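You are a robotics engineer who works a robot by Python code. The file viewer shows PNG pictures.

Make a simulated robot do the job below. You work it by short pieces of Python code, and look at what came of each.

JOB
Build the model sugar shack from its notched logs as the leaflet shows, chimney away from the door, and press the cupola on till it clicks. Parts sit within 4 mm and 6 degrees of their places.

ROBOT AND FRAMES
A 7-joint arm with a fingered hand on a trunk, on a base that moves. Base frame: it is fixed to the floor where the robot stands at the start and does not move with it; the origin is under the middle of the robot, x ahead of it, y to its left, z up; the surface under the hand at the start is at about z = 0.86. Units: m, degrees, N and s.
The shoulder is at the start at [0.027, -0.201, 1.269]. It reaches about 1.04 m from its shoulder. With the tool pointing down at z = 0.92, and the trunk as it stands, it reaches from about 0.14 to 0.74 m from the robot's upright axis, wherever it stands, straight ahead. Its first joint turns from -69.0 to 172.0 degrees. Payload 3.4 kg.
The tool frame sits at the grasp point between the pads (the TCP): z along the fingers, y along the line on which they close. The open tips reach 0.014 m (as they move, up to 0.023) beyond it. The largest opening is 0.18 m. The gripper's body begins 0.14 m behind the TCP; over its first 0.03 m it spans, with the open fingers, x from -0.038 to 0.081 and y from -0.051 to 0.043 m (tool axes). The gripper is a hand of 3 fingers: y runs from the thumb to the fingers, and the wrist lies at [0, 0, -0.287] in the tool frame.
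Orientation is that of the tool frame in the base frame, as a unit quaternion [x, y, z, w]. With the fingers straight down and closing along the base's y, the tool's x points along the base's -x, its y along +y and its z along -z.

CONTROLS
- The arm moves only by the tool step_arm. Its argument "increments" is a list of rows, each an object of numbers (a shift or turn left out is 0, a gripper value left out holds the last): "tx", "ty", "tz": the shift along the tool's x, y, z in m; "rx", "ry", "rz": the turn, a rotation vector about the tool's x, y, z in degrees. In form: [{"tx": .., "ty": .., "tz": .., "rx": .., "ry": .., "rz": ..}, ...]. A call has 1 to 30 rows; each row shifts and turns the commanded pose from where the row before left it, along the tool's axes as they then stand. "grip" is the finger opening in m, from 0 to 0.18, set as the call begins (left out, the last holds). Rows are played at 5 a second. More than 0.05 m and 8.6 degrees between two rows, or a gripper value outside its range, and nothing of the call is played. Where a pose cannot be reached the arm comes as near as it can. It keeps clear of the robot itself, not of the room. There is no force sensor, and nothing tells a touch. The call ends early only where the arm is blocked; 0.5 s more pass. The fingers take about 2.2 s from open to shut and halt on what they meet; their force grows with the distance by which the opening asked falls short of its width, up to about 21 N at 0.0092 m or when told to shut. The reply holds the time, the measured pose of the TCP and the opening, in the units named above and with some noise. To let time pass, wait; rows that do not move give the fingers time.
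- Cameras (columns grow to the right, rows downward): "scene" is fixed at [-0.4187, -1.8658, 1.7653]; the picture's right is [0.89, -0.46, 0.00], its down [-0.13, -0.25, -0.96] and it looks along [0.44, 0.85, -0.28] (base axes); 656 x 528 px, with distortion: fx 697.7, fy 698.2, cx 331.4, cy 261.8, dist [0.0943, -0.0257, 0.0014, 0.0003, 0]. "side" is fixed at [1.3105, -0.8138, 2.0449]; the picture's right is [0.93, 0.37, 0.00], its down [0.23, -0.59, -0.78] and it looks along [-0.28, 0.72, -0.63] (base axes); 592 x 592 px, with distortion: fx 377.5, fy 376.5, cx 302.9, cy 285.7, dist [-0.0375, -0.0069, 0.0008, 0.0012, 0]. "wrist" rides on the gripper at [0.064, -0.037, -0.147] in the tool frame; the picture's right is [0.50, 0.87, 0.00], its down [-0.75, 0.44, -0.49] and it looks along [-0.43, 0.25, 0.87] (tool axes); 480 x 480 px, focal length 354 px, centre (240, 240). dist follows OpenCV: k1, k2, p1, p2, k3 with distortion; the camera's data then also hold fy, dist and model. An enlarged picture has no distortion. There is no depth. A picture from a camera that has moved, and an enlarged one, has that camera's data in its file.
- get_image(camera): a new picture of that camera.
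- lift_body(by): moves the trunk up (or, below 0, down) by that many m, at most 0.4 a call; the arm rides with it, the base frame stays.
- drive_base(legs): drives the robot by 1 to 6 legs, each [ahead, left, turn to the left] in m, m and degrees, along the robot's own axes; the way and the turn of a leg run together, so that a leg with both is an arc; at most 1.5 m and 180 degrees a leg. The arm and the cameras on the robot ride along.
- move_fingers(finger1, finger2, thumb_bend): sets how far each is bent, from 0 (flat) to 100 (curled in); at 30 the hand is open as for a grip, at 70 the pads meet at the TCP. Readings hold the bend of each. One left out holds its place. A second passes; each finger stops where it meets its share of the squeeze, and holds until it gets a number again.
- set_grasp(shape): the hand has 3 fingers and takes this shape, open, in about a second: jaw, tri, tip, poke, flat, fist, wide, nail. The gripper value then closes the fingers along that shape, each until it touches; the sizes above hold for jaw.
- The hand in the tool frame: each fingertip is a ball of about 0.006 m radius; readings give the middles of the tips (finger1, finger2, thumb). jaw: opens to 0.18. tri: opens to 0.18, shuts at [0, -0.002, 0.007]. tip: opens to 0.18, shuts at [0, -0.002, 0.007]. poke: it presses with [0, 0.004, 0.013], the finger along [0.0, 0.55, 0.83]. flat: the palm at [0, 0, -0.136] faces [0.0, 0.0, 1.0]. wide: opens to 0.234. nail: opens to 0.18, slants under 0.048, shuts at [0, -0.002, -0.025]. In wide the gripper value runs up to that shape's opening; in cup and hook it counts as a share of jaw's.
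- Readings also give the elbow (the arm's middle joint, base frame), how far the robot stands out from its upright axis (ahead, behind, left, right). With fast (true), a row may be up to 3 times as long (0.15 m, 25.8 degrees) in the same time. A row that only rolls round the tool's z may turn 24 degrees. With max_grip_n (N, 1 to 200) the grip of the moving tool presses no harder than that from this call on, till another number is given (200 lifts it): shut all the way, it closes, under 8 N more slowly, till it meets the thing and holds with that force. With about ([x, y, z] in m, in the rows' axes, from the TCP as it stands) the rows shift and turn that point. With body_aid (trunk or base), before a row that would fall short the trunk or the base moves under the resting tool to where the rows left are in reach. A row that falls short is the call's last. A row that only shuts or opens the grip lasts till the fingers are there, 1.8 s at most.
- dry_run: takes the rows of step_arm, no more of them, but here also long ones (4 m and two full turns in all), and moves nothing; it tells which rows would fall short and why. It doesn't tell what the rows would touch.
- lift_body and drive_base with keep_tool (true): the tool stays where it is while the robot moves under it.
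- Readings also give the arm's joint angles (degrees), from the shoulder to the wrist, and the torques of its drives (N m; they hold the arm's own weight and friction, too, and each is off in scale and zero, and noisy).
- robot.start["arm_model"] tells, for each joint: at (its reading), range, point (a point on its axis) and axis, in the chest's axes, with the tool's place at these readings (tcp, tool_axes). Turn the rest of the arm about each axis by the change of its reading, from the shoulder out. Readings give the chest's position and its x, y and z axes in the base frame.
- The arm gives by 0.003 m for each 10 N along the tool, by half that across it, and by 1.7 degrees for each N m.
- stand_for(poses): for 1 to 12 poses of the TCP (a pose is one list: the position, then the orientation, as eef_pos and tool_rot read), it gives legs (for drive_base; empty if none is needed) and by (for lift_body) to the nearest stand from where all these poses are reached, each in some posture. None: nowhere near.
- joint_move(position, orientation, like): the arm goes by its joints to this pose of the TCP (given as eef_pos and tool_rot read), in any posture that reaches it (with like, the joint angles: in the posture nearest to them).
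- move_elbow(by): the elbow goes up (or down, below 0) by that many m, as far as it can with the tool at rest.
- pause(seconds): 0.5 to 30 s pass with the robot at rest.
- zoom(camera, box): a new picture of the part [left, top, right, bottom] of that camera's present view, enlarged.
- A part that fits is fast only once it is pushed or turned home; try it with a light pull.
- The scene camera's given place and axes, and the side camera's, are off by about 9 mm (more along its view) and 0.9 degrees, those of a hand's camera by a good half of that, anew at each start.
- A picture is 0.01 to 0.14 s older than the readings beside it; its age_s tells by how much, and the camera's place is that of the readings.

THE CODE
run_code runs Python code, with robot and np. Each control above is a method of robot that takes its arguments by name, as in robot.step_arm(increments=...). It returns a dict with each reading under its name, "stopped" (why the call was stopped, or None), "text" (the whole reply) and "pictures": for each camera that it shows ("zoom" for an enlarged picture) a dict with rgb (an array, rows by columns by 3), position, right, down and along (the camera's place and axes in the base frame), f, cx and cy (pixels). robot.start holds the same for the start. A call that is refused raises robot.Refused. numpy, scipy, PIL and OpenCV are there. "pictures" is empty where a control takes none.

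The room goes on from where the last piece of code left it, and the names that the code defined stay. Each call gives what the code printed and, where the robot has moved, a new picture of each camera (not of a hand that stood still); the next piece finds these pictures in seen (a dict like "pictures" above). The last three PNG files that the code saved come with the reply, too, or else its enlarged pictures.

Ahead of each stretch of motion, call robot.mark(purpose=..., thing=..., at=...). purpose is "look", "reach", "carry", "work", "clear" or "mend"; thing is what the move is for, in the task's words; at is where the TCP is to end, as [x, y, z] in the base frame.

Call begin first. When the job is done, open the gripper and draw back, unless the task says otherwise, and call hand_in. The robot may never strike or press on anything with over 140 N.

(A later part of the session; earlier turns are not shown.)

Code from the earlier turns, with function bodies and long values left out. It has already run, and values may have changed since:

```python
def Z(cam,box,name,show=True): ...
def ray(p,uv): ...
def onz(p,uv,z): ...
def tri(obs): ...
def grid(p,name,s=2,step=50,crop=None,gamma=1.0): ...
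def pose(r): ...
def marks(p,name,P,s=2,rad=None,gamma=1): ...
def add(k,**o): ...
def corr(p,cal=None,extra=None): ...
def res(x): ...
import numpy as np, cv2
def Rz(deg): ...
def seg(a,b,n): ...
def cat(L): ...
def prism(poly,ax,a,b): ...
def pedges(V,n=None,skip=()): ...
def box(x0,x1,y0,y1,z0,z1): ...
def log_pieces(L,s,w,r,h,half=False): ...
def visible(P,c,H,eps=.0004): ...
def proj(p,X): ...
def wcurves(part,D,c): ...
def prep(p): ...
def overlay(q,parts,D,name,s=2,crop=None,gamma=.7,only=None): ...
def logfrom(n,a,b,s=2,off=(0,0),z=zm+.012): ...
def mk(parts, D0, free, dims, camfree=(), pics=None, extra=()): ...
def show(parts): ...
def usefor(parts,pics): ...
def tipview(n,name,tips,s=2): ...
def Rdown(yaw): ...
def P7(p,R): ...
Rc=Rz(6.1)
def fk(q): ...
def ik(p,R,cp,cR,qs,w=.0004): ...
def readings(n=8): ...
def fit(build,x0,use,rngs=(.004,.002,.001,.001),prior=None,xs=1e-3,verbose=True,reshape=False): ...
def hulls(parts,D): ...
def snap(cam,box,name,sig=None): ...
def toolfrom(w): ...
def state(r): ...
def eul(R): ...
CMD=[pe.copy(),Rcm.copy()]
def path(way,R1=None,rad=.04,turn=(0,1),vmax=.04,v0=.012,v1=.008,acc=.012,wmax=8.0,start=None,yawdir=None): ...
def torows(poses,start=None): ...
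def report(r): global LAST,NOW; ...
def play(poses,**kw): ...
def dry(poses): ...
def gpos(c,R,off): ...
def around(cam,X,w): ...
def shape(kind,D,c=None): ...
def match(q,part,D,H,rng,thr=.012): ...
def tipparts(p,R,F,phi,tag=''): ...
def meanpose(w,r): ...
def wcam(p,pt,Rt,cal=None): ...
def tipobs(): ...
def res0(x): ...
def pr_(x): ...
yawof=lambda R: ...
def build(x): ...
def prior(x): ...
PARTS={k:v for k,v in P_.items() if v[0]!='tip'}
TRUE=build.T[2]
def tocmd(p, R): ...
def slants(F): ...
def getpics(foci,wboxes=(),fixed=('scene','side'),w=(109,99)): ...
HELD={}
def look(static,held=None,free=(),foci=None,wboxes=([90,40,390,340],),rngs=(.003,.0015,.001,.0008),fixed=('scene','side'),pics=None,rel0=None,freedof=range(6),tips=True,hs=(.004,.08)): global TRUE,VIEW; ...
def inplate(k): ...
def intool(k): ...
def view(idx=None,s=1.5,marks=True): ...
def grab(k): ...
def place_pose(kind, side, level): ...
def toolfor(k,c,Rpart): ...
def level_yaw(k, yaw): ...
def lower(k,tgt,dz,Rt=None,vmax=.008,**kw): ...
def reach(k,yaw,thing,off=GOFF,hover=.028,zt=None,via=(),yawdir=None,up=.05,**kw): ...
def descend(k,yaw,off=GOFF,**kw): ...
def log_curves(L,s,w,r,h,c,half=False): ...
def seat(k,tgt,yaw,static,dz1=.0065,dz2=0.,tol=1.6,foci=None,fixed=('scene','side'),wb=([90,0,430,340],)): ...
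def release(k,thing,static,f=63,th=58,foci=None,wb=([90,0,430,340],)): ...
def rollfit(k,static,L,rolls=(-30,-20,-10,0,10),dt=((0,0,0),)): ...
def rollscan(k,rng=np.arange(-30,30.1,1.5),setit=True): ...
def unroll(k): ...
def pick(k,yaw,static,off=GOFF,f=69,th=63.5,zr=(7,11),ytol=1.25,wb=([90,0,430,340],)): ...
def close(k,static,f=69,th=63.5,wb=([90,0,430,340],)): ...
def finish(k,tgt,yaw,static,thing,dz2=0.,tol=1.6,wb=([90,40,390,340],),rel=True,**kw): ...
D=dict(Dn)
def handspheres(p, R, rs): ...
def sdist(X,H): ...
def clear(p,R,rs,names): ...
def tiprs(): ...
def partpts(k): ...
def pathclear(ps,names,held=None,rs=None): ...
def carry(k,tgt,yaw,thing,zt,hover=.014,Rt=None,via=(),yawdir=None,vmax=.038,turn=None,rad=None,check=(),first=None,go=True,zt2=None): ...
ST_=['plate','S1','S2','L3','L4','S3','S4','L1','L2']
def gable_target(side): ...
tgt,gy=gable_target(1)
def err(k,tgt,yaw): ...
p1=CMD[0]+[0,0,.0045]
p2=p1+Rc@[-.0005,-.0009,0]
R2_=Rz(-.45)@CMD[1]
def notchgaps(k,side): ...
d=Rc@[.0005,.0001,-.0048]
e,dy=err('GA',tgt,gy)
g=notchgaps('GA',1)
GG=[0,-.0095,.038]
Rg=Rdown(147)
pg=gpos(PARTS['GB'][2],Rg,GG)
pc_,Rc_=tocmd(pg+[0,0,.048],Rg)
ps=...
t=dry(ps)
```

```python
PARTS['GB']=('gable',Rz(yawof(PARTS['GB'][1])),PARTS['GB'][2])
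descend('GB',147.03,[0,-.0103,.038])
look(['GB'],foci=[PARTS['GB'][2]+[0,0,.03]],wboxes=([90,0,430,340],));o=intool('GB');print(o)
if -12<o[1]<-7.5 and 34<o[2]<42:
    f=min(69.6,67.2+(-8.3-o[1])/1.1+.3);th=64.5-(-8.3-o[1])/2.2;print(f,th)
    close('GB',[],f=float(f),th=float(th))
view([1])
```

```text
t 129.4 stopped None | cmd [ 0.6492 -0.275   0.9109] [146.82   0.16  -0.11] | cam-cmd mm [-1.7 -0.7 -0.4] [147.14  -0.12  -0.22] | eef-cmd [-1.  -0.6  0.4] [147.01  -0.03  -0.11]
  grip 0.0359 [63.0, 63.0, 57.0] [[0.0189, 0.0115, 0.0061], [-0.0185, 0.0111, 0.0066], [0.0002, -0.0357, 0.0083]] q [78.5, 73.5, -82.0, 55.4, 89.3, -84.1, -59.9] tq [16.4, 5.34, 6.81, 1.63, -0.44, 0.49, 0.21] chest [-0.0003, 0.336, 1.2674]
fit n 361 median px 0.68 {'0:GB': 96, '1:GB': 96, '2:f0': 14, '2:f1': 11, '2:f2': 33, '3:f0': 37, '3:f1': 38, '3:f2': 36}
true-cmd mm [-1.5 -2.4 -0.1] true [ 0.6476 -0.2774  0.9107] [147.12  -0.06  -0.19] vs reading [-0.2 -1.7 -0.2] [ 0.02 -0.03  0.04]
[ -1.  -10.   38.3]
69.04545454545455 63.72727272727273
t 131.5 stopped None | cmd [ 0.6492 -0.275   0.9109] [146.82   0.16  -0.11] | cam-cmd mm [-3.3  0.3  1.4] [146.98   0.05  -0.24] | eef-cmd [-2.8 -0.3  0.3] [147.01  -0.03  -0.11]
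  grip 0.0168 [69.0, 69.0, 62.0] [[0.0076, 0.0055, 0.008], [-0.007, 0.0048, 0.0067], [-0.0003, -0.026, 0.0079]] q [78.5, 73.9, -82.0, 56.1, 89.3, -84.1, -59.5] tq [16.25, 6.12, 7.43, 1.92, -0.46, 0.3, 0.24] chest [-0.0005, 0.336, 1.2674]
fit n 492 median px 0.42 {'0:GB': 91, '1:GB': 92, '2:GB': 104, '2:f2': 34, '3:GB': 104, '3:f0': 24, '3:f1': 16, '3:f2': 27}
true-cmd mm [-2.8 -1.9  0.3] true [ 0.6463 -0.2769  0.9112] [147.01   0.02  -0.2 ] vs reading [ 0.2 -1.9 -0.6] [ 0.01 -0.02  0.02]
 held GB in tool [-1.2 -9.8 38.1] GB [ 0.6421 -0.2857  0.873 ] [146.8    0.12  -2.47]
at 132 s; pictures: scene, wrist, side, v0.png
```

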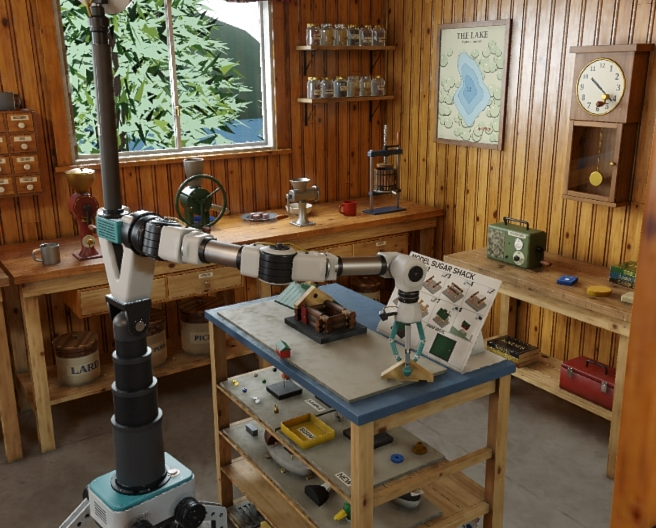

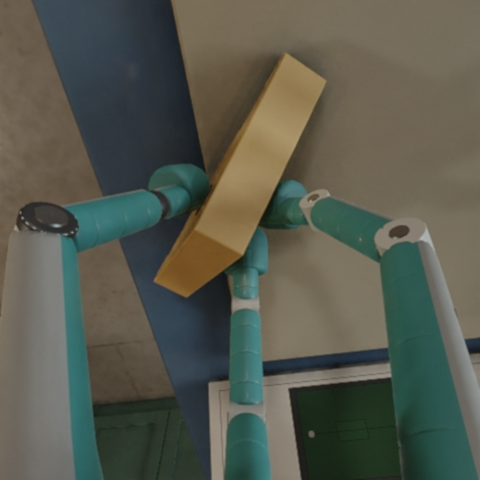

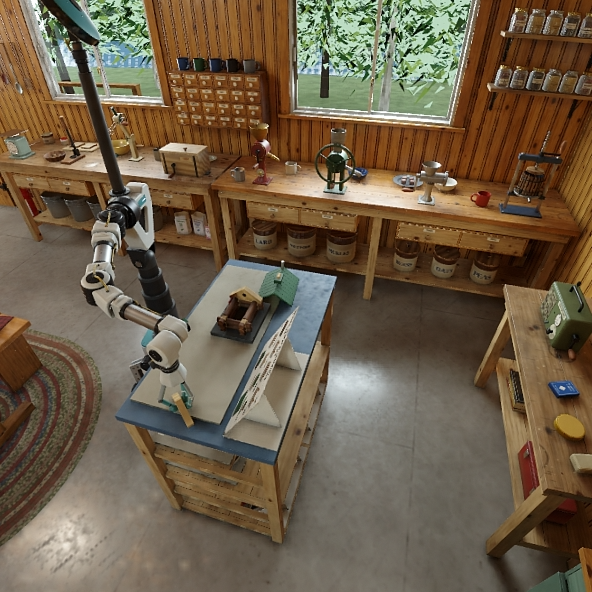

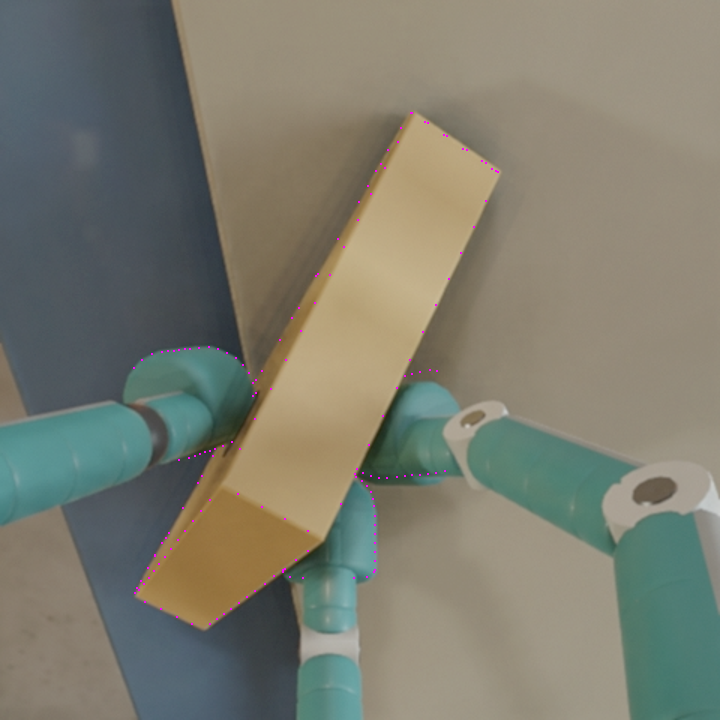

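```python
tgt,gy=gable_target(-1);print(tgt,gy)
r=carry('GB',tgt,gy,'gable',1.025,hover=.016,check=['plate','S3','L1','L2','GA'],turn=[.03,.05])
ST_=['plate','S1','S2','L3','L4','S3','S4']
look(ST_,held='GB',free=['L1','L2','GA'],foci=[tgt+[0,0.03,.02]],wboxes=([90,0,430,340],),rngs=(.005,.003,.0015,.001,.0008))
for k in('L1','L2'): PARTS[k]=('long',Rz(yawof(PARTS[k][1])),PARTS[k][2])
for k in('L1','L2','GA','GB'): print(k,inplate(k))
tgt,gy=gable_target(-1);err('GB',tgt,gy);notchgaps('GB',-1);view([1,2])
```

```text
[0.625  0.1231 0.94  ] 5.747643148742019
clearance mm (links, cups, held): {'plate': [50.8, 55.9, 52.7], 'S3': [42.3, 35.9, 15.8], 'L1': [37.7, 28.1, 8.0], 'L2': [39.3, 30.5, 8.2], 'GA': [76.3, 94.4, 115.7]}
18 rows; dry: every row is in reach
fingertips at the last pose, as now bent (base frame): [[0.616, 0.139, 0.988], [0.63, 0.14, 0.988], [0.627, 0.109, 0.988]]
t 136.1 stopped None | cmd [0.6255 0.1361 0.9934] [-174.23    0.04    2.37] | cam-cmd mm [-3.2  0.8  0.5] [-174.01    0.04    2.3 ] | eef-cmd [-2.1  0.7  0.9] [-174.03    0.11    2.3 ]
  grip 0.0168 [69.0, 69.0, 62.0] [[0.0059, 0.0044, 0.0075], [-0.0071, 0.0037, 0.0075], [0.0, -0.0264, 0.0084]] q [85.4, 62.1, -80.0, 106.6, 86.9, -97.2, -36.3] tq [20.65, 2.07, 9.44, 2.18, -0.81, 0.34, 0.15] chest [-0.0014, 0.3382, 1.2677]
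fit n 1797 median px 0.43 
true-cmd mm [-2.4  1.1  0.6] true [0.6231 0.1372 0.9941] [-174.06    0.08    2.3 ] vs reading [ 0.3  0.3 -0.1] [-0.   -0.   -0.04]
 held GB in tool [-0.5 -9.7 37.9] GB [0.6249 0.1261 0.9565] [-174.37   -0.46   -0.02]
 L1 [0.5728 0.1879 0.9401] [95.92  0.13 -0.44]
 L2 [0.6627 0.1973 0.9396] [95.88  0.17 -0.18]
 GA [0.61   0.2614 0.9408] [-174.29    0.04    0.69]
L1 (array([-46.6,  -1.2,  48. ]), array([89.91,  0.  ,  0.  ]))
L2 (array([43.7, -1.3, 47.6]), array([89.87,  0.  ,  0.  ]))
GA (array([-1.9, 68. , 48.7]), array([179.7 ,   0.04,   0.69]))
GB (array([ -1.3, -68.1,  64.5]), array([179.62,  -0.46,  -0.02]))
err [ 0.26  3.14 16.51] yaw -0.3 (array([ -1.3, -68.1,  64.5]), array([179.62,  -0.46,  -0.02]))
gable notch minus log notch (near, far): [array([ 0.44,  3.38, 16.83]), array([ 0.17,  2.9 , 16.56])]
at 136 s; pictures: scene, wrist, side, v0.png, v1.png
```

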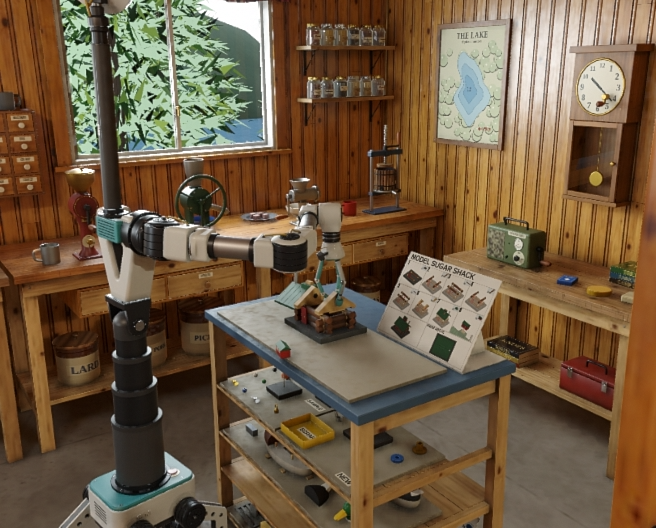

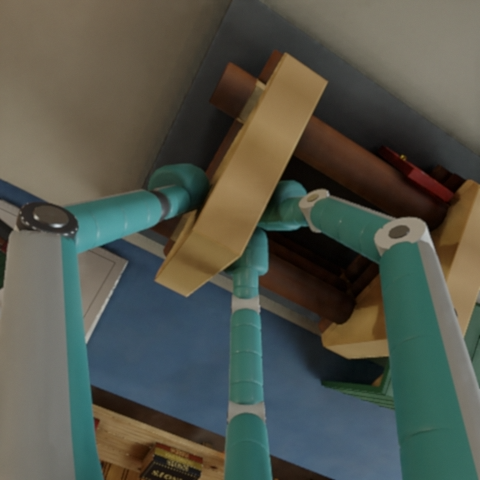

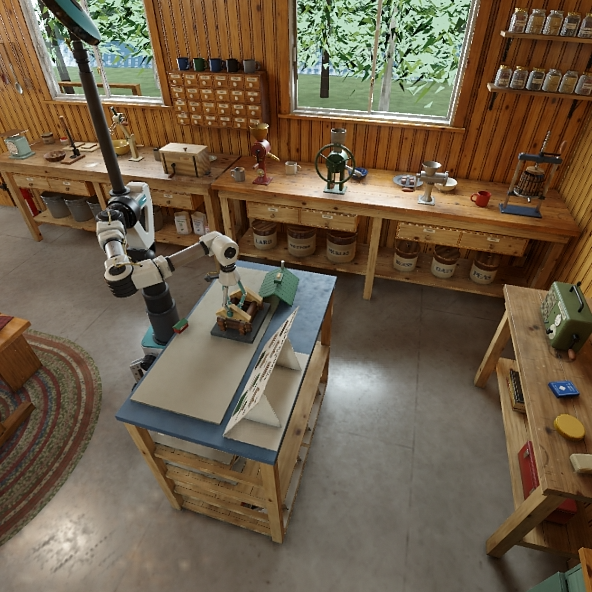

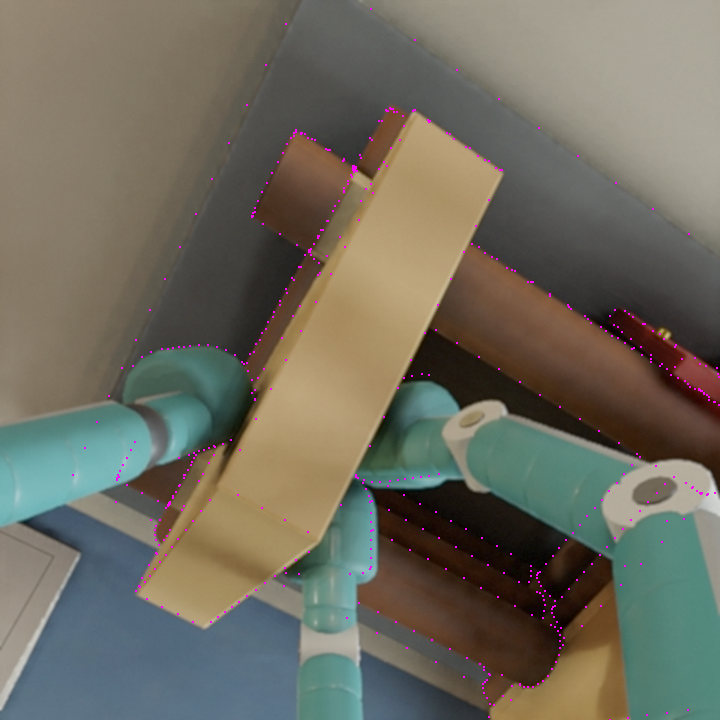

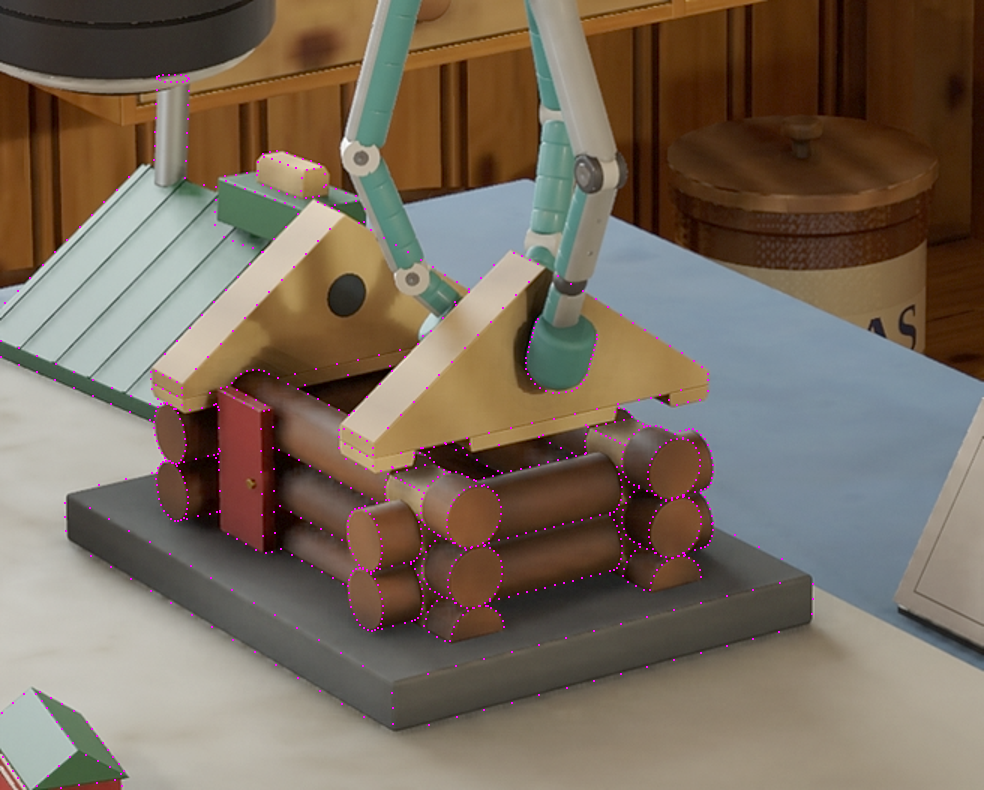

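```python
ST_=['plate','S1','S2','L3','L4','S3','S4','L1','L2','GA']
lower('GB',tgt,.0085,level_yaw('GB',gy))
look(ST_,held='GB',foci=[tgt+[0,0,.01]],wboxes=([90,0,430,340],[200,30,350,180]));e,dy=err('GB',tgt,gy);notchgaps('GB',-1);view([2])
```

```text
t 137.0 stopped None | cmd [0.6253 0.133  0.9854] [-173.93    0.5     2.39] | cam-cmd mm [-1.2  0.1  0.6] [-173.55    0.47    2.47] | eef-cmd [-0.2 -1.3  0.8] [-173.68    0.32    2.54]
  grip 0.0168 [69.0, 69.0, 62.0] [[0.0059, 0.0044, 0.0075], [-0.0071, 0.0037, 0.0075], [0.0, -0.0264, 0.0084]] q [84.5, 62.5, -80.2, 106.8, 85.9, -96.3, -37.2] tq [20.22, 1.62, 9.45, 2.39, -0.83, 0.34, 0.16] chest [-0.0013, 0.3382, 1.2677]
fit n 1340 median px 0.53 
true-cmd mm [-0.7 -0.1  0.4] true [0.6246 0.1329 0.9858] [-173.62    0.4     2.52] vs reading [-0.   0.5 -0.3] [-0.01 -0.01 -0.01]
 held GB in tool [-0.5 -9.8 37.9] GB [0.6266 0.1216 0.9484] [-173.95   -0.31    0.28]
err [ 1.52 -1.56  8.32] yaw 0.12 (array([ -0.1, -72.8,  56.3]), array([-179.95,   -0.31,    0.28]))
gable notch minus log notch (near, far): [array([ 1.68, -1.63,  8.52]), array([ 1.42, -1.44,  8.49])]
at 137 s; pictures: scene, wrist, side, v0.png
```

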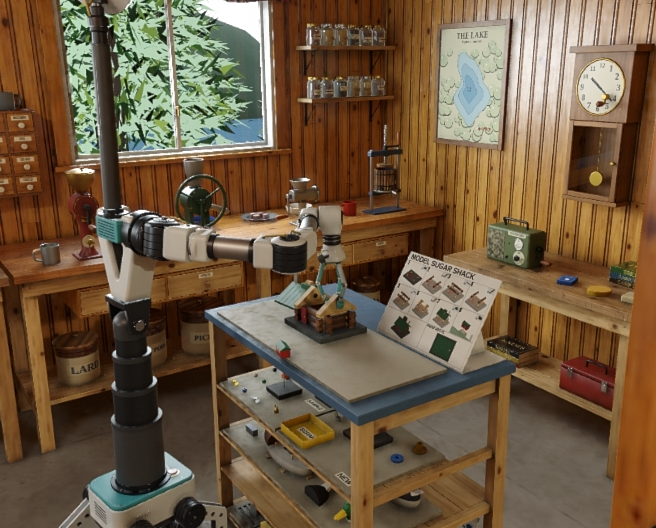

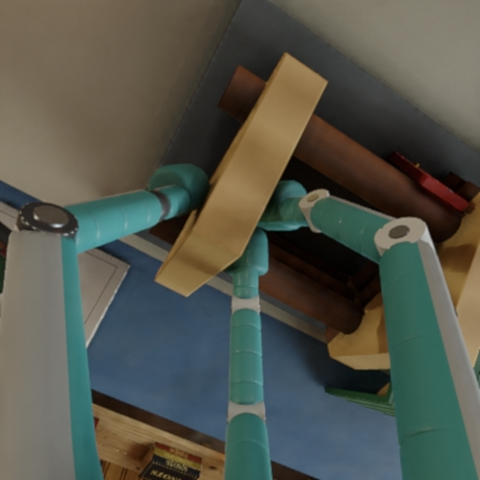

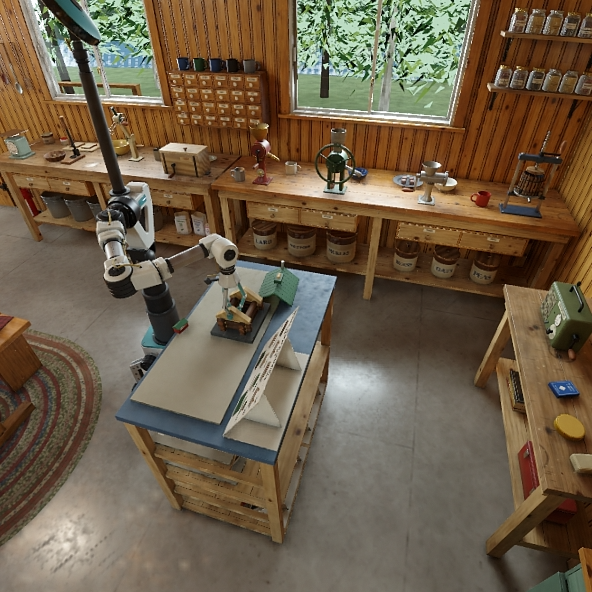

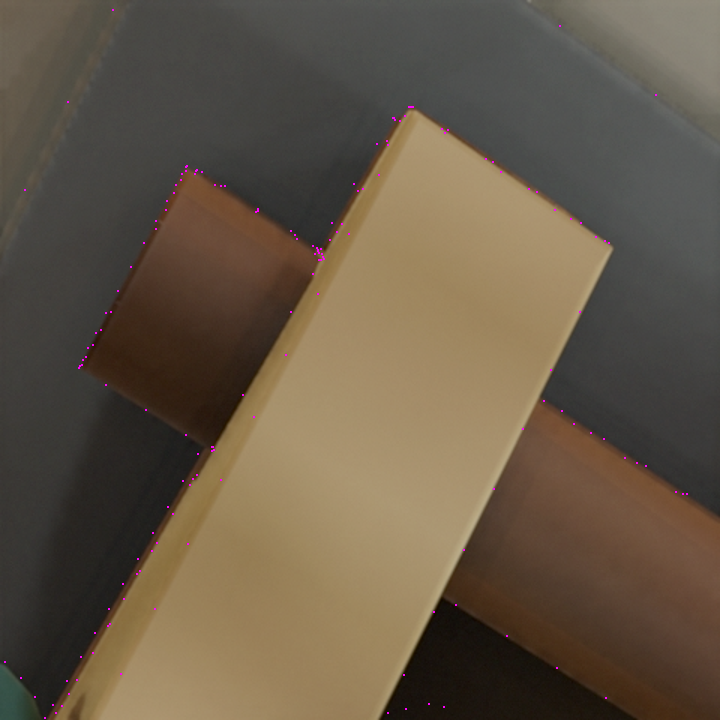

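```python
d=Rc@[-.0011,.0013,-.001];r=play([(CMD[0]+d*t,Rz(-.1*t)@CMD[1]) for t in(.5,1)])
look(ST_,held='GB',foci=[tgt+[0,0,.01]],wboxes=([90,0,430,340],[200,30,350,180]));e,dy=err('GB',tgt,gy);g=notchgaps('GB',-1)
if max(abs(g[0][1]),abs(g[1][1]))<.55:
    d=Rc@[-.6*(e[0]-.3)/1000,-.5*e[1]/1000,-.004];r=play([(CMD[0]+d*t,CMD[1]) for t in(.5,1)])
    look(ST_,held='GB',foci=[tgt+[0,0,.01]],wboxes=([90,0,430,340],[200,30,350,180]));e,dy=err('GB',tgt,gy);g=notchgaps('GB',-1)
view([3])
```

```text
t 137.7 stopped None | cmd [0.624  0.1341 0.9844] [-174.03    0.5     2.39] | cam-cmd mm [-1.8 -0.1  1.2] [-173.49    0.46    2.54] | eef-cmd [-1.1 -1.   1.6] [-173.57    0.44    2.44]
  grip 0.0168 [69.0, 69.0, 62.0] [[0.0059, 0.0044, 0.0075], [-0.0071, 0.0037, 0.0075], [0.0, -0.0264, 0.0084]] q [86.9, 62.9, -82.7, 107.3, 86.8, -95.5, -36.8] tq [20.86, 1.44, 9.79, 1.89, -0.71, 0.3, 0.2] chest [0.0001, 0.3395, 1.2648]
fit n 1417 median px 0.51 
true-cmd mm [-1.3 -0.9  0.9] true [0.6227 0.1333 0.9853] [-173.57    0.46    2.51] vs reading [ 0.1 -0.3 -0.5] [-0.02 -0.01 -0.04]
 held GB in tool [-0.6 -9.7 37.9] GB [0.6248 0.122  0.9479] [-173.84   -0.26    0.24]
err [-0.22 -0.91  7.83] yaw 0.23 (array([ -1.8, -72.1,  55.8]), array([-179.85,   -0.26,    0.24]))
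gable notch minus log notch (near, far): [array([-0.06, -1.06,  8.  ]), array([-0.33, -0.71,  8.04])]
at 138 s; pictures: scene, wrist, side, v0.png
```

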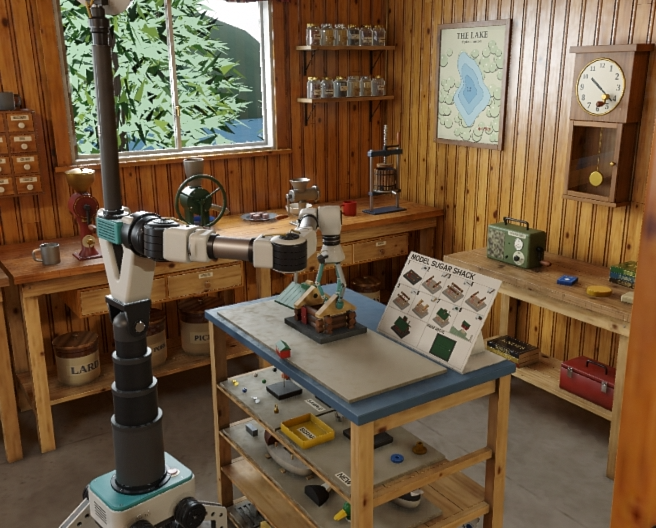

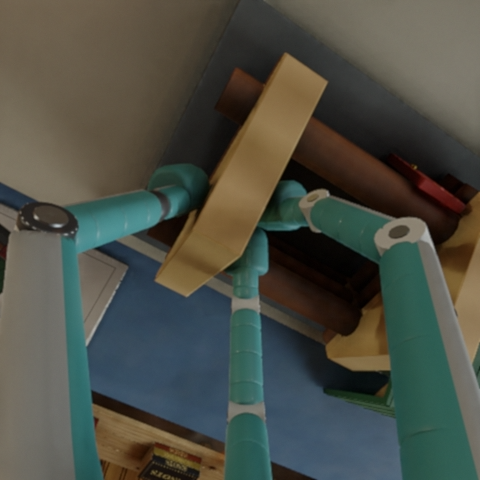

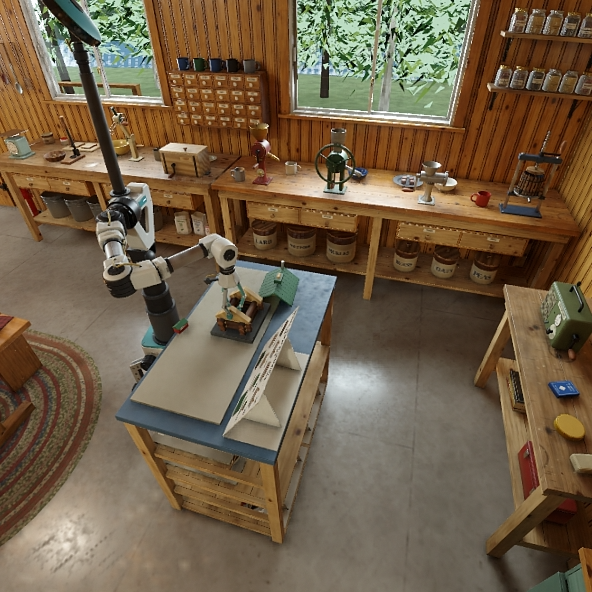

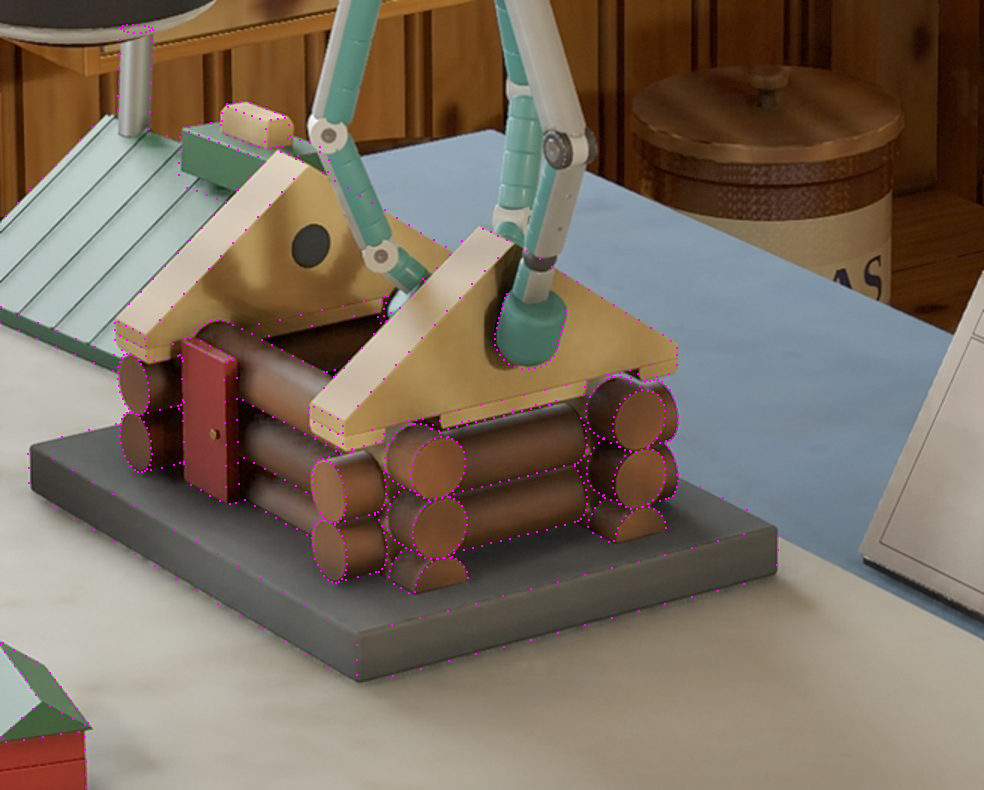

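```python
d=Rc@[.0003,.0007,0];R1_=Rz(-.2)@CMD[1]
r=play([(CMD[0]+d+[0,0,-.0007],R1_),(CMD[0]+d+[0,0,-.002],R1_),(CMD[0]+d+[0,0,-.0035],R1_)])
look(ST_,held='GB',foci=[tgt+[0,0,.01]],wboxes=([90,0,430,340],[200,30,350,180]));e,dy=err('GB',tgt,gy);g=notchgaps('GB',-1);view([3])
```

```text
t 138.7 stopped None | cmd [0.6243 0.1349 0.9809] [-174.23    0.5     2.39] | cam-cmd mm [-2.8 -1.6  1.9] [-174.08    0.41    2.45] | eef-cmd [-2.1 -2.8  1.6] [-174.14    0.46    2.32]
  grip 0.0168 [69.0, 69.0, 62.0] [[0.0059, 0.0044, 0.0075], [-0.0071, 0.0037, 0.0075], [0.0, -0.0264, 0.0084]] q [86.6, 62.9, -82.8, 107.3, 86.6, -95.2, -36.3] tq [20.46, 1.46, 9.11, 2.55, -0.92, 0.42, 0.19] chest [0.0002, 0.3395, 1.2648]
fit n 1402 median px 0.57 
true-cmd mm [-2.2 -1.4  1. ] true [0.6221 0.1335 0.982 ] [-174.07    0.45    2.4 ] vs reading [ 0.3  0.8 -0.7] [-0.01 -0.01  0.04]
 held GB in tool [-0.6 -9.7 37.7] GB [0.6241 0.1223 0.9447] [-174.33   -0.25    0.07]
err [-0.91 -0.53  4.7 ] yaw -0.27 (array([ -2.5, -71.8,  52.7]), array([179.66,  -0.25,   0.07]))
gable notch minus log notch (near, far): [array([-0.75, -0.32,  4.86]), array([-1.02, -0.74,  4.91])]
at 139 s; pictures: scene, wrist, side, v0.png
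```

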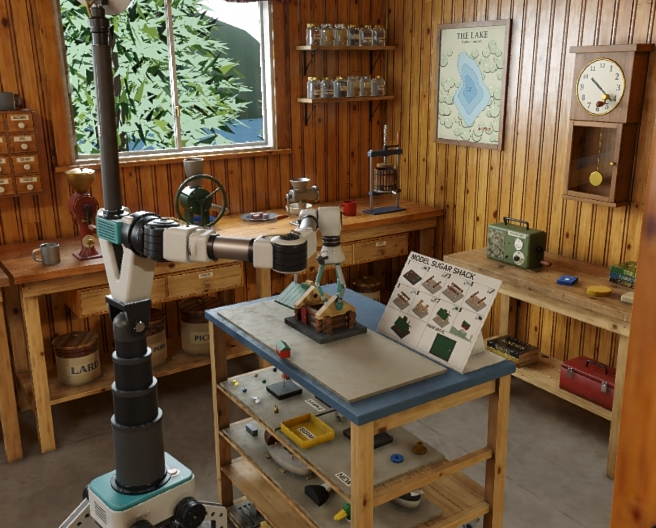

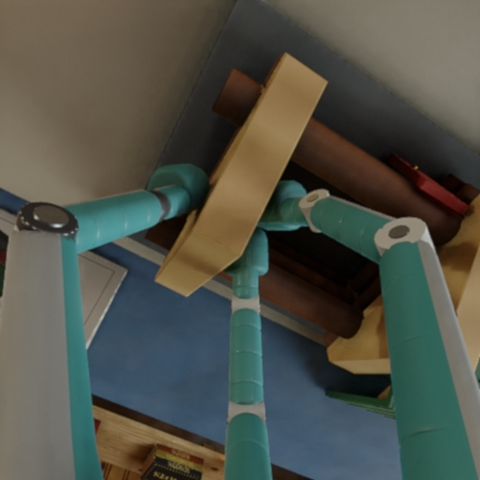

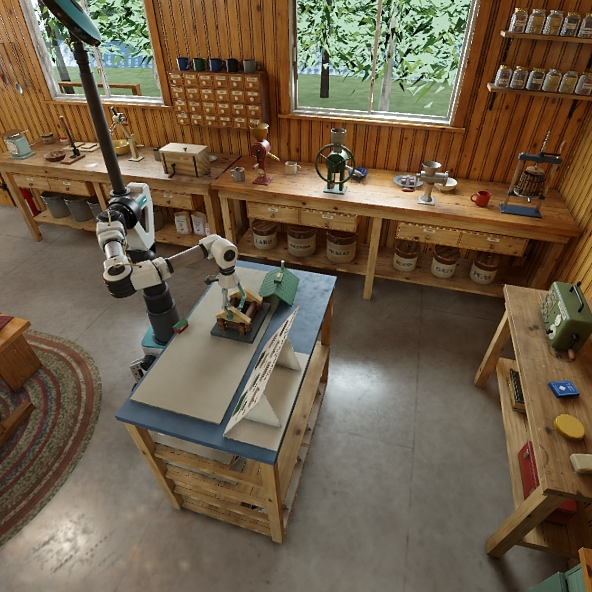

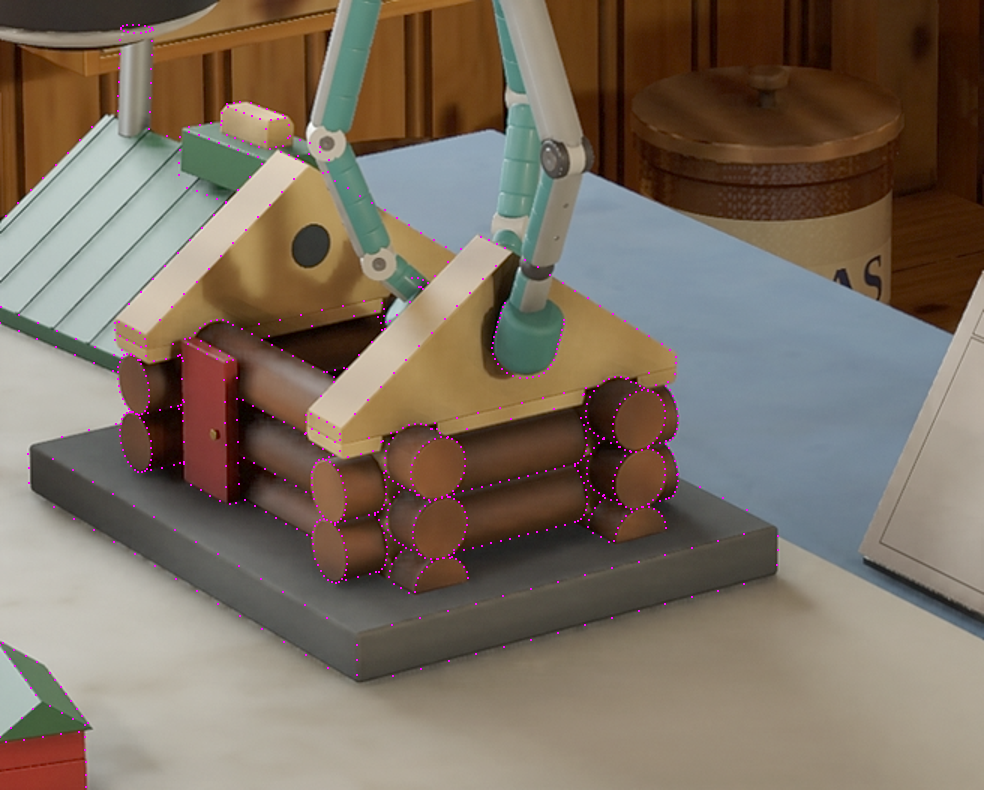

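```python
d=Rc@[.0017,.0011,-.0043];R1_=Rz(.2)@CMD[1]
r=play([(CMD[0]+d*t,R1_) for t in(.35,.7,1)])
look(ST_,held='GB',foci=[tgt+[0,0,.01]],wboxes=([90,0,430,340],));e,dy=err('GB',tgt,gy);g=notchgaps('GB',-1)
if max(g[0][2],g[1][2])<2.5:
    release('GB','gable',ST_,f=57.5,th=57.5);err('GB',tgt,gy)
    look(['plate','S1','S2','L3','L4','S3','S4'],free=['L1','L2','GA','GB'],pics=VIEW[2],rngs=(.0015,.001))
    for k in('L1','L2'): PARTS[k]=('long',Rz(yawof(PARTS[k][1])),PARTS[k][2])
    for k in('L1','L2','GA','GB'): print(k,inplate(k))
view([2])
```

```text
t 139.7 stopped None | cmd [0.6258 0.1361 0.9766] [-174.03    0.5     2.39] | cam-cmd mm [-3.6 -0.7  1.3] [-174.06    0.39    2.43] | eef-cmd [-1.9 -0.9  1.8] [-174.14    0.44    2.55]
  grip 0.0168 [69.0, 69.0, 62.0] [[0.0061, 0.0037, 0.0064], [-0.0071, 0.0037, 0.0075], [0.0, -0.0264, 0.0084]] q [86.2, 62.6, -82.9, 107.1, 86.3, -94.9, -36.2] tq [20.61, 0.54, 9.8, 2.45, -0.6, 0.56, 0.15] chest [0.0001, 0.3393, 1.2648]
fit n 1217 median px 0.56 
true-cmd mm [-2.7 -1.1  1.2] true [0.6232 0.135  0.9778] [-174.08    0.42    2.46] vs reading [ 0.1 -0.3 -0.3] [0.03 0.   0.03]
 held GB in tool [ -0.6 -10.2  37.5] GB [0.6253 0.1234 0.9408] [-174.07   -0.18    0.64]
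err [0.35 0.37 0.75] yaw -0.01 (array([ -1.2, -70.9,  48.8]), array([179.92,  -0.18,   0.64]))
gable notch minus log notch (near, far): [array([0.51, 0.44, 0.86]), array([0.24, 0.43, 1.03])]
t 141.0 stopped None | cmd [0.6258 0.1361 0.9766] [-174.03    0.5     2.39] | cam-cmd mm [-3.6 -0.3  1.4] [-174.06    0.4     2.41] | eef-cmd [-2.  -0.5  1.9] [-174.14    0.34    2.43]
  grip 0.0451 [58.0, 58.0, 57.0] [[0.0287, 0.0173, 0.0071], [-0.0289, 0.0167, 0.0064], [-0.0006, -0.0353, 0.0082]] q [86.2, 62.6, -82.9, 107.1, 86.3, -94.9, -36.2] tq [20.95, 1.85, 9.59, 1.48, -0.66, 0.36, 0.18] chest [-0.0, 0.3395, 1.2648]
fit n 1346 median px 0.64 
true-cmd mm [-2.8 -0.9  1.5] true [0.6231 0.1352 0.9781] [-174.07    0.37    2.4 ] vs reading [ 0.1 -0.5 -0.2] [0.02 0.   0.03]
 GB [0.6253 0.1229 0.9407] [-173.99   -0.07    0.89]
placed (array([ -1.2, -71.4,  48.7]), array([-180.  ,   -0.07,    0.89]))
err [ 0.32 -0.13  0.65] yaw 0.08 (array([ -1.2, -71.4,  48.7]), array([-180.  ,   -0.07,    0.89]))
fit n 1798 median px 0.51 
true-cmd mm [-2.8 -0.6  1.5] true [0.623  0.1356 0.9781] [-174.09    0.38    2.4 ] vs reading [ 0.  -0.2 -0.2] [ 0.02 -0.01  0.01]
 L1 [0.5726 0.1884 0.94  ] [95.92  0.14 -0.01]
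 L2 [0.6626 0.1976 0.9398] [96.   -0.03 -3.24]
 GA [0.6101 0.2619 0.9407] [-174.18    0.06    0.88]
 GB [0.6253 0.1232 0.9405] [-174.03   -0.09    0.93]
L1 (array([-46.7,  -0.6,  47.9]), array([89.91,  0.  ,  0.  ]))
L2 (array([43.7, -0.9, 47.8]), array([89.99,  0.  ,  0.  ]))
GA (array([-1.8, 68.5, 48.6]), array([179.81,   0.06,   0.88]))
GB (array([ -1.2, -71.1,  48.5]), array([179.96,  -0.09,   0.93]))
at 141 s; pictures: scene, wrist, side, v0.png
```

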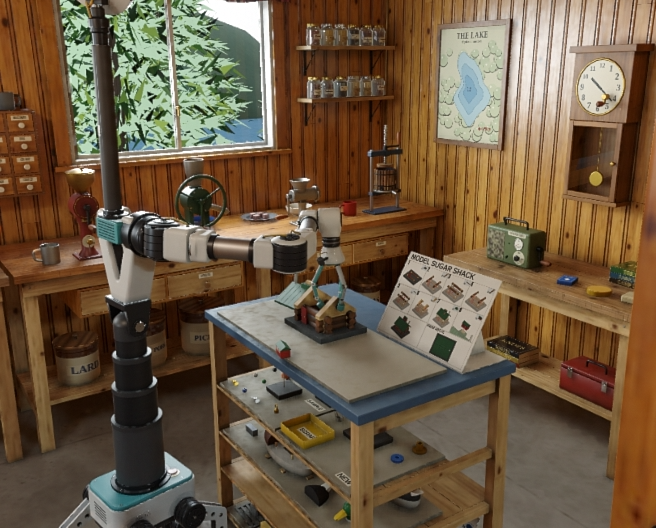

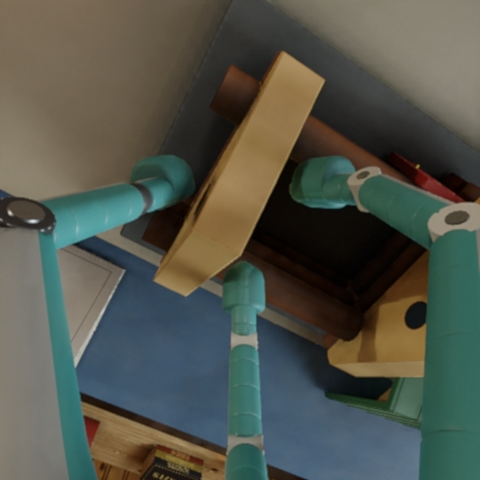

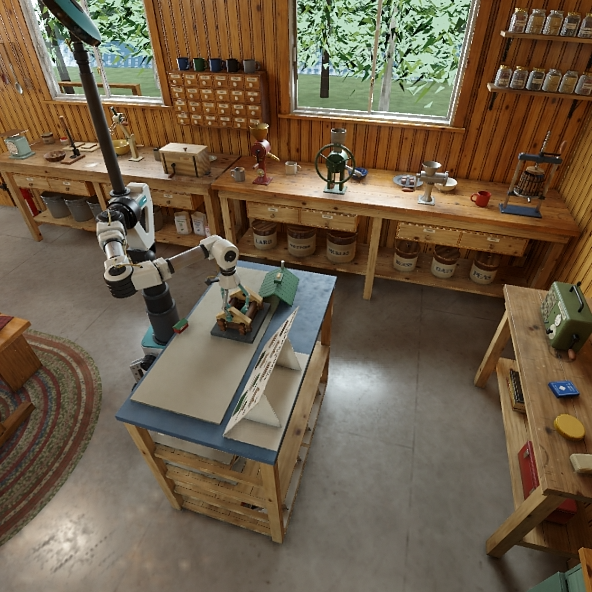

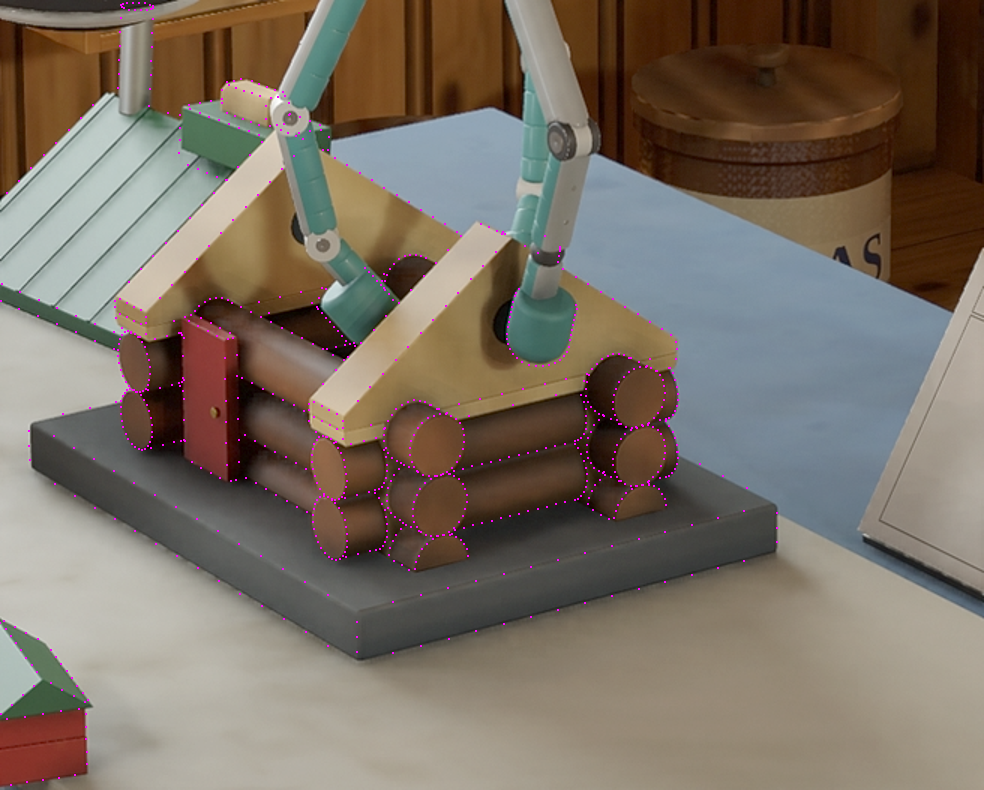

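```python
import inspect
print(CMD, TRUE, HELD, ST_)
print({k:(v[0],np.round(v[2],4).tolist(),np.round(eul(v[1]),1).tolist()) for k,v in PARTS.items()})
print(D)
```

```text
[array([0.6258, 0.1361, 0.9766]), array([[-0.9945, -0.1036,  0.013 ],
       [-0.104 ,  0.9937, -0.0406],
       [-0.0087, -0.0417, -0.9991]])] (array([0.623 , 0.1356, 0.9781]), array([[-0.9947, -0.1026,  0.0109],
       [-0.103 ,  0.9938, -0.0409],
       [-0.0066, -0.0418, -0.9991]])) {} ['plate', 'S1', 'S2', 'L3', 'L4', 'S3', 'S4', 'L1', 'L2', 'GA']
{'plate': ('plate', [0.619, 0.194, 0.892], [6.0, 0.0, 180.0]), 'L1': ('long', [0.5726, 0.1884, 0.94], [95.9, 0.0, 180.0]), 'L2': ('long', [0.6626, 0.1976, 0.9398], [96.0, 0.0, 180.0]), 'L3': ('long', [0.5735, 0.1887, 0.9163], [96.0, 0.0, 180.0]), 'L4': ('long', [0.6634, 0.1982, 0.9163], [95.8, 0.0, 180.0]), 'S1': ('short', [0.6116, 0.2632, 0.9041], [6.0, 0.0, 180.0]), 'S2': ('short', [0.6264, 0.1239, 0.9042], [6.0, 0.0, 180.0]), 'S3': ('short', [0.6262, 0.1235, 0.928], [6.0, 0.0, 180.0]), 'S4': ('short', [0.6111, 0.2629, 0.9281], [5.9, 0.0, 180.0]), 'GA': ('gable', [0.6101, 0.2619, 0.9407], [-174.2, 0.1, -179.1]), 'GB': ('gable', [0.6253, 0.1232, 0.9405], [-174.0, -0.1, -179.1]), 'cup': ('cupola', [0.3972, 0.0508, 0.8722], [81.8, 0.0, 180.0]), 'roof': ('roof', [0.6834, 0.4517, 0.9371], [102.3, 0.0, -175.9])}
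{'Ll': 0.2, 'Ls': 0.15, 'sx': 0.09, 'sy': 0.14, 'w': 0.0248, 'r': 0.012, 'h': 0.006, 'px': 0.19, 'py': 0.239, 'pz': 0.02, 'dx0': np.float64(-0.0653539597439589), 'dx1': np.float64(-0.059842622245779596), 'dy0': np.float64(0.018501662546724213), 'dy1': np.float64(0.04974799909036417), 'dz': np.float64(0.057930164664213135), 'gl': np.float64(0.150550350101232), 'gt': np.float64(0.023539256895928243), 'gn': np.float64(0.005513417711579043), 'gs': np.float64(0.011335947721020867), 'gh': np.float64(0.06630824421407379), 'gw': np.float64(0.024543440810697044), 'gf': np.float64(0.011612133075907168), 'cl': np.float64(0.05532975499592161), 'cw': np.float64(0.03204896639317393), 'ch': np.float64(0.025943937488103724), 'ca': np.float64(0.03918631743981124), 'crw': np.float64(0.03638069991372563), 'crl': np.float64(0.06075786106016888), 'rl': np.float64(0.206675654181991), 'rw': np.float64(0.17249352018178699), 'rd': np.float64(0.06344748004818433), 'rt': np.float64(0.007207778509081974), 'bl': np.float64(0.06002454809780918), 'bw': np.float64(0.032912229146446356), 'bh': np.float64(0.012580959327876203), 'kl': np.float64(0.030179582164344135), 'kw': np.float64(0.012411898060865723), 'kh': np.float64(0.012456989443560192), 'mx': np.float64(0.08419610035981244), 'mr': np.float64(0.006938967850252338), 'mh': np.float64(0.04217953738582632), 'rc': np.float64(0.011741519781393499), 'oc': np.float64(0.005580923710398545), 'a0': np.float64(0.020711475479212482), 'a1': np.float64(0.005604153769627198), 'f': 0.009, 'rb': 0.006}
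at 141 s; pictures: none, as the robot has not moved
```

```python
from PIL import Image
r=robot.get_image(camera='side');Image.fromarray(r['pictures']['side']['rgb']).save('side_now.png')
r=robot.get_image(camera='scene');Image.fromarray(r['pictures']['scene']['rgb']).save('scene_now.png')
r=robot.get_image(camera='wrist');Image.fromarray(r['pictures']['wrist']['rgb']).save('wrist_now.png')
print(r['text'])
import os;print(os.getcwd(),sorted(os.listdir('.')))
```

```text
taken
/workdir/runs/start0 ['.link', '.mark', '.new', '.shown', 'cA.png', 'cB.png', 'cC.png', 'cal.pkl', 'cal2.pkl', 'lib.py', 'lib2.py', 'm1.png', 'm2.png', 'm3.png', 'now.json', 'o1.png', 'o2.png', 'o3.png', 'pics', 'printed.txt', 'sA.png', 'sB.png', 'sC.png', 'sD.png', 'sE.png', 'scene_now.png', 'side_now.png', 'v.png', 'v0.png', 'v1.png', 'v2.png', 'wA.png', 'wB.png', 'wC.png', 'wrist_now.png', 'z1.png', 'z2.png', 'z3.png']
at 141 s; pictures: side_now.png, scene_now.png, wrist_now.png
```

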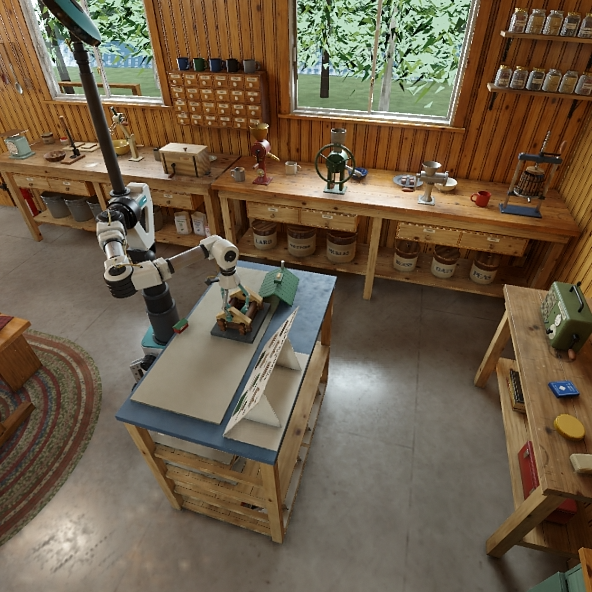

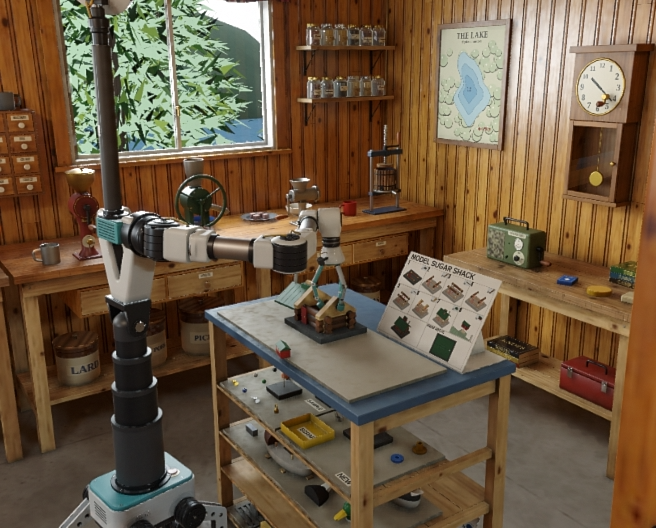

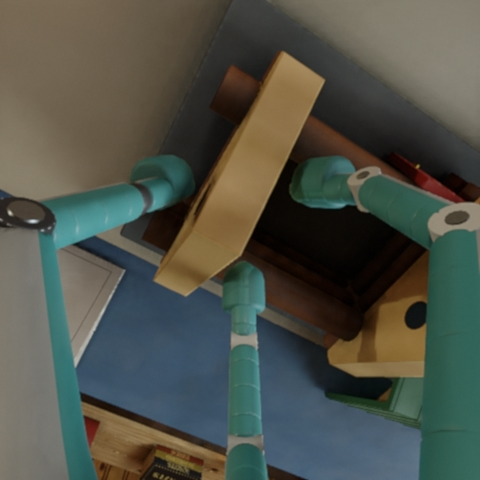

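```python
def zs(cam,box,name):
    r=robot.zoom(camera=cam,box=box);Image.fromarray(r['pictures']['zoom']['rgb']).save(name+'.png');return r['pictures']['zoom']
zs('scene',[372,245,502,380],'z1');zs('side',[245,250,315,320],'z2');zs('scene',[262,255,372,365],'z3')
```

```text
at 141 s; pictures: z1.png, z2.png, z3.png
```

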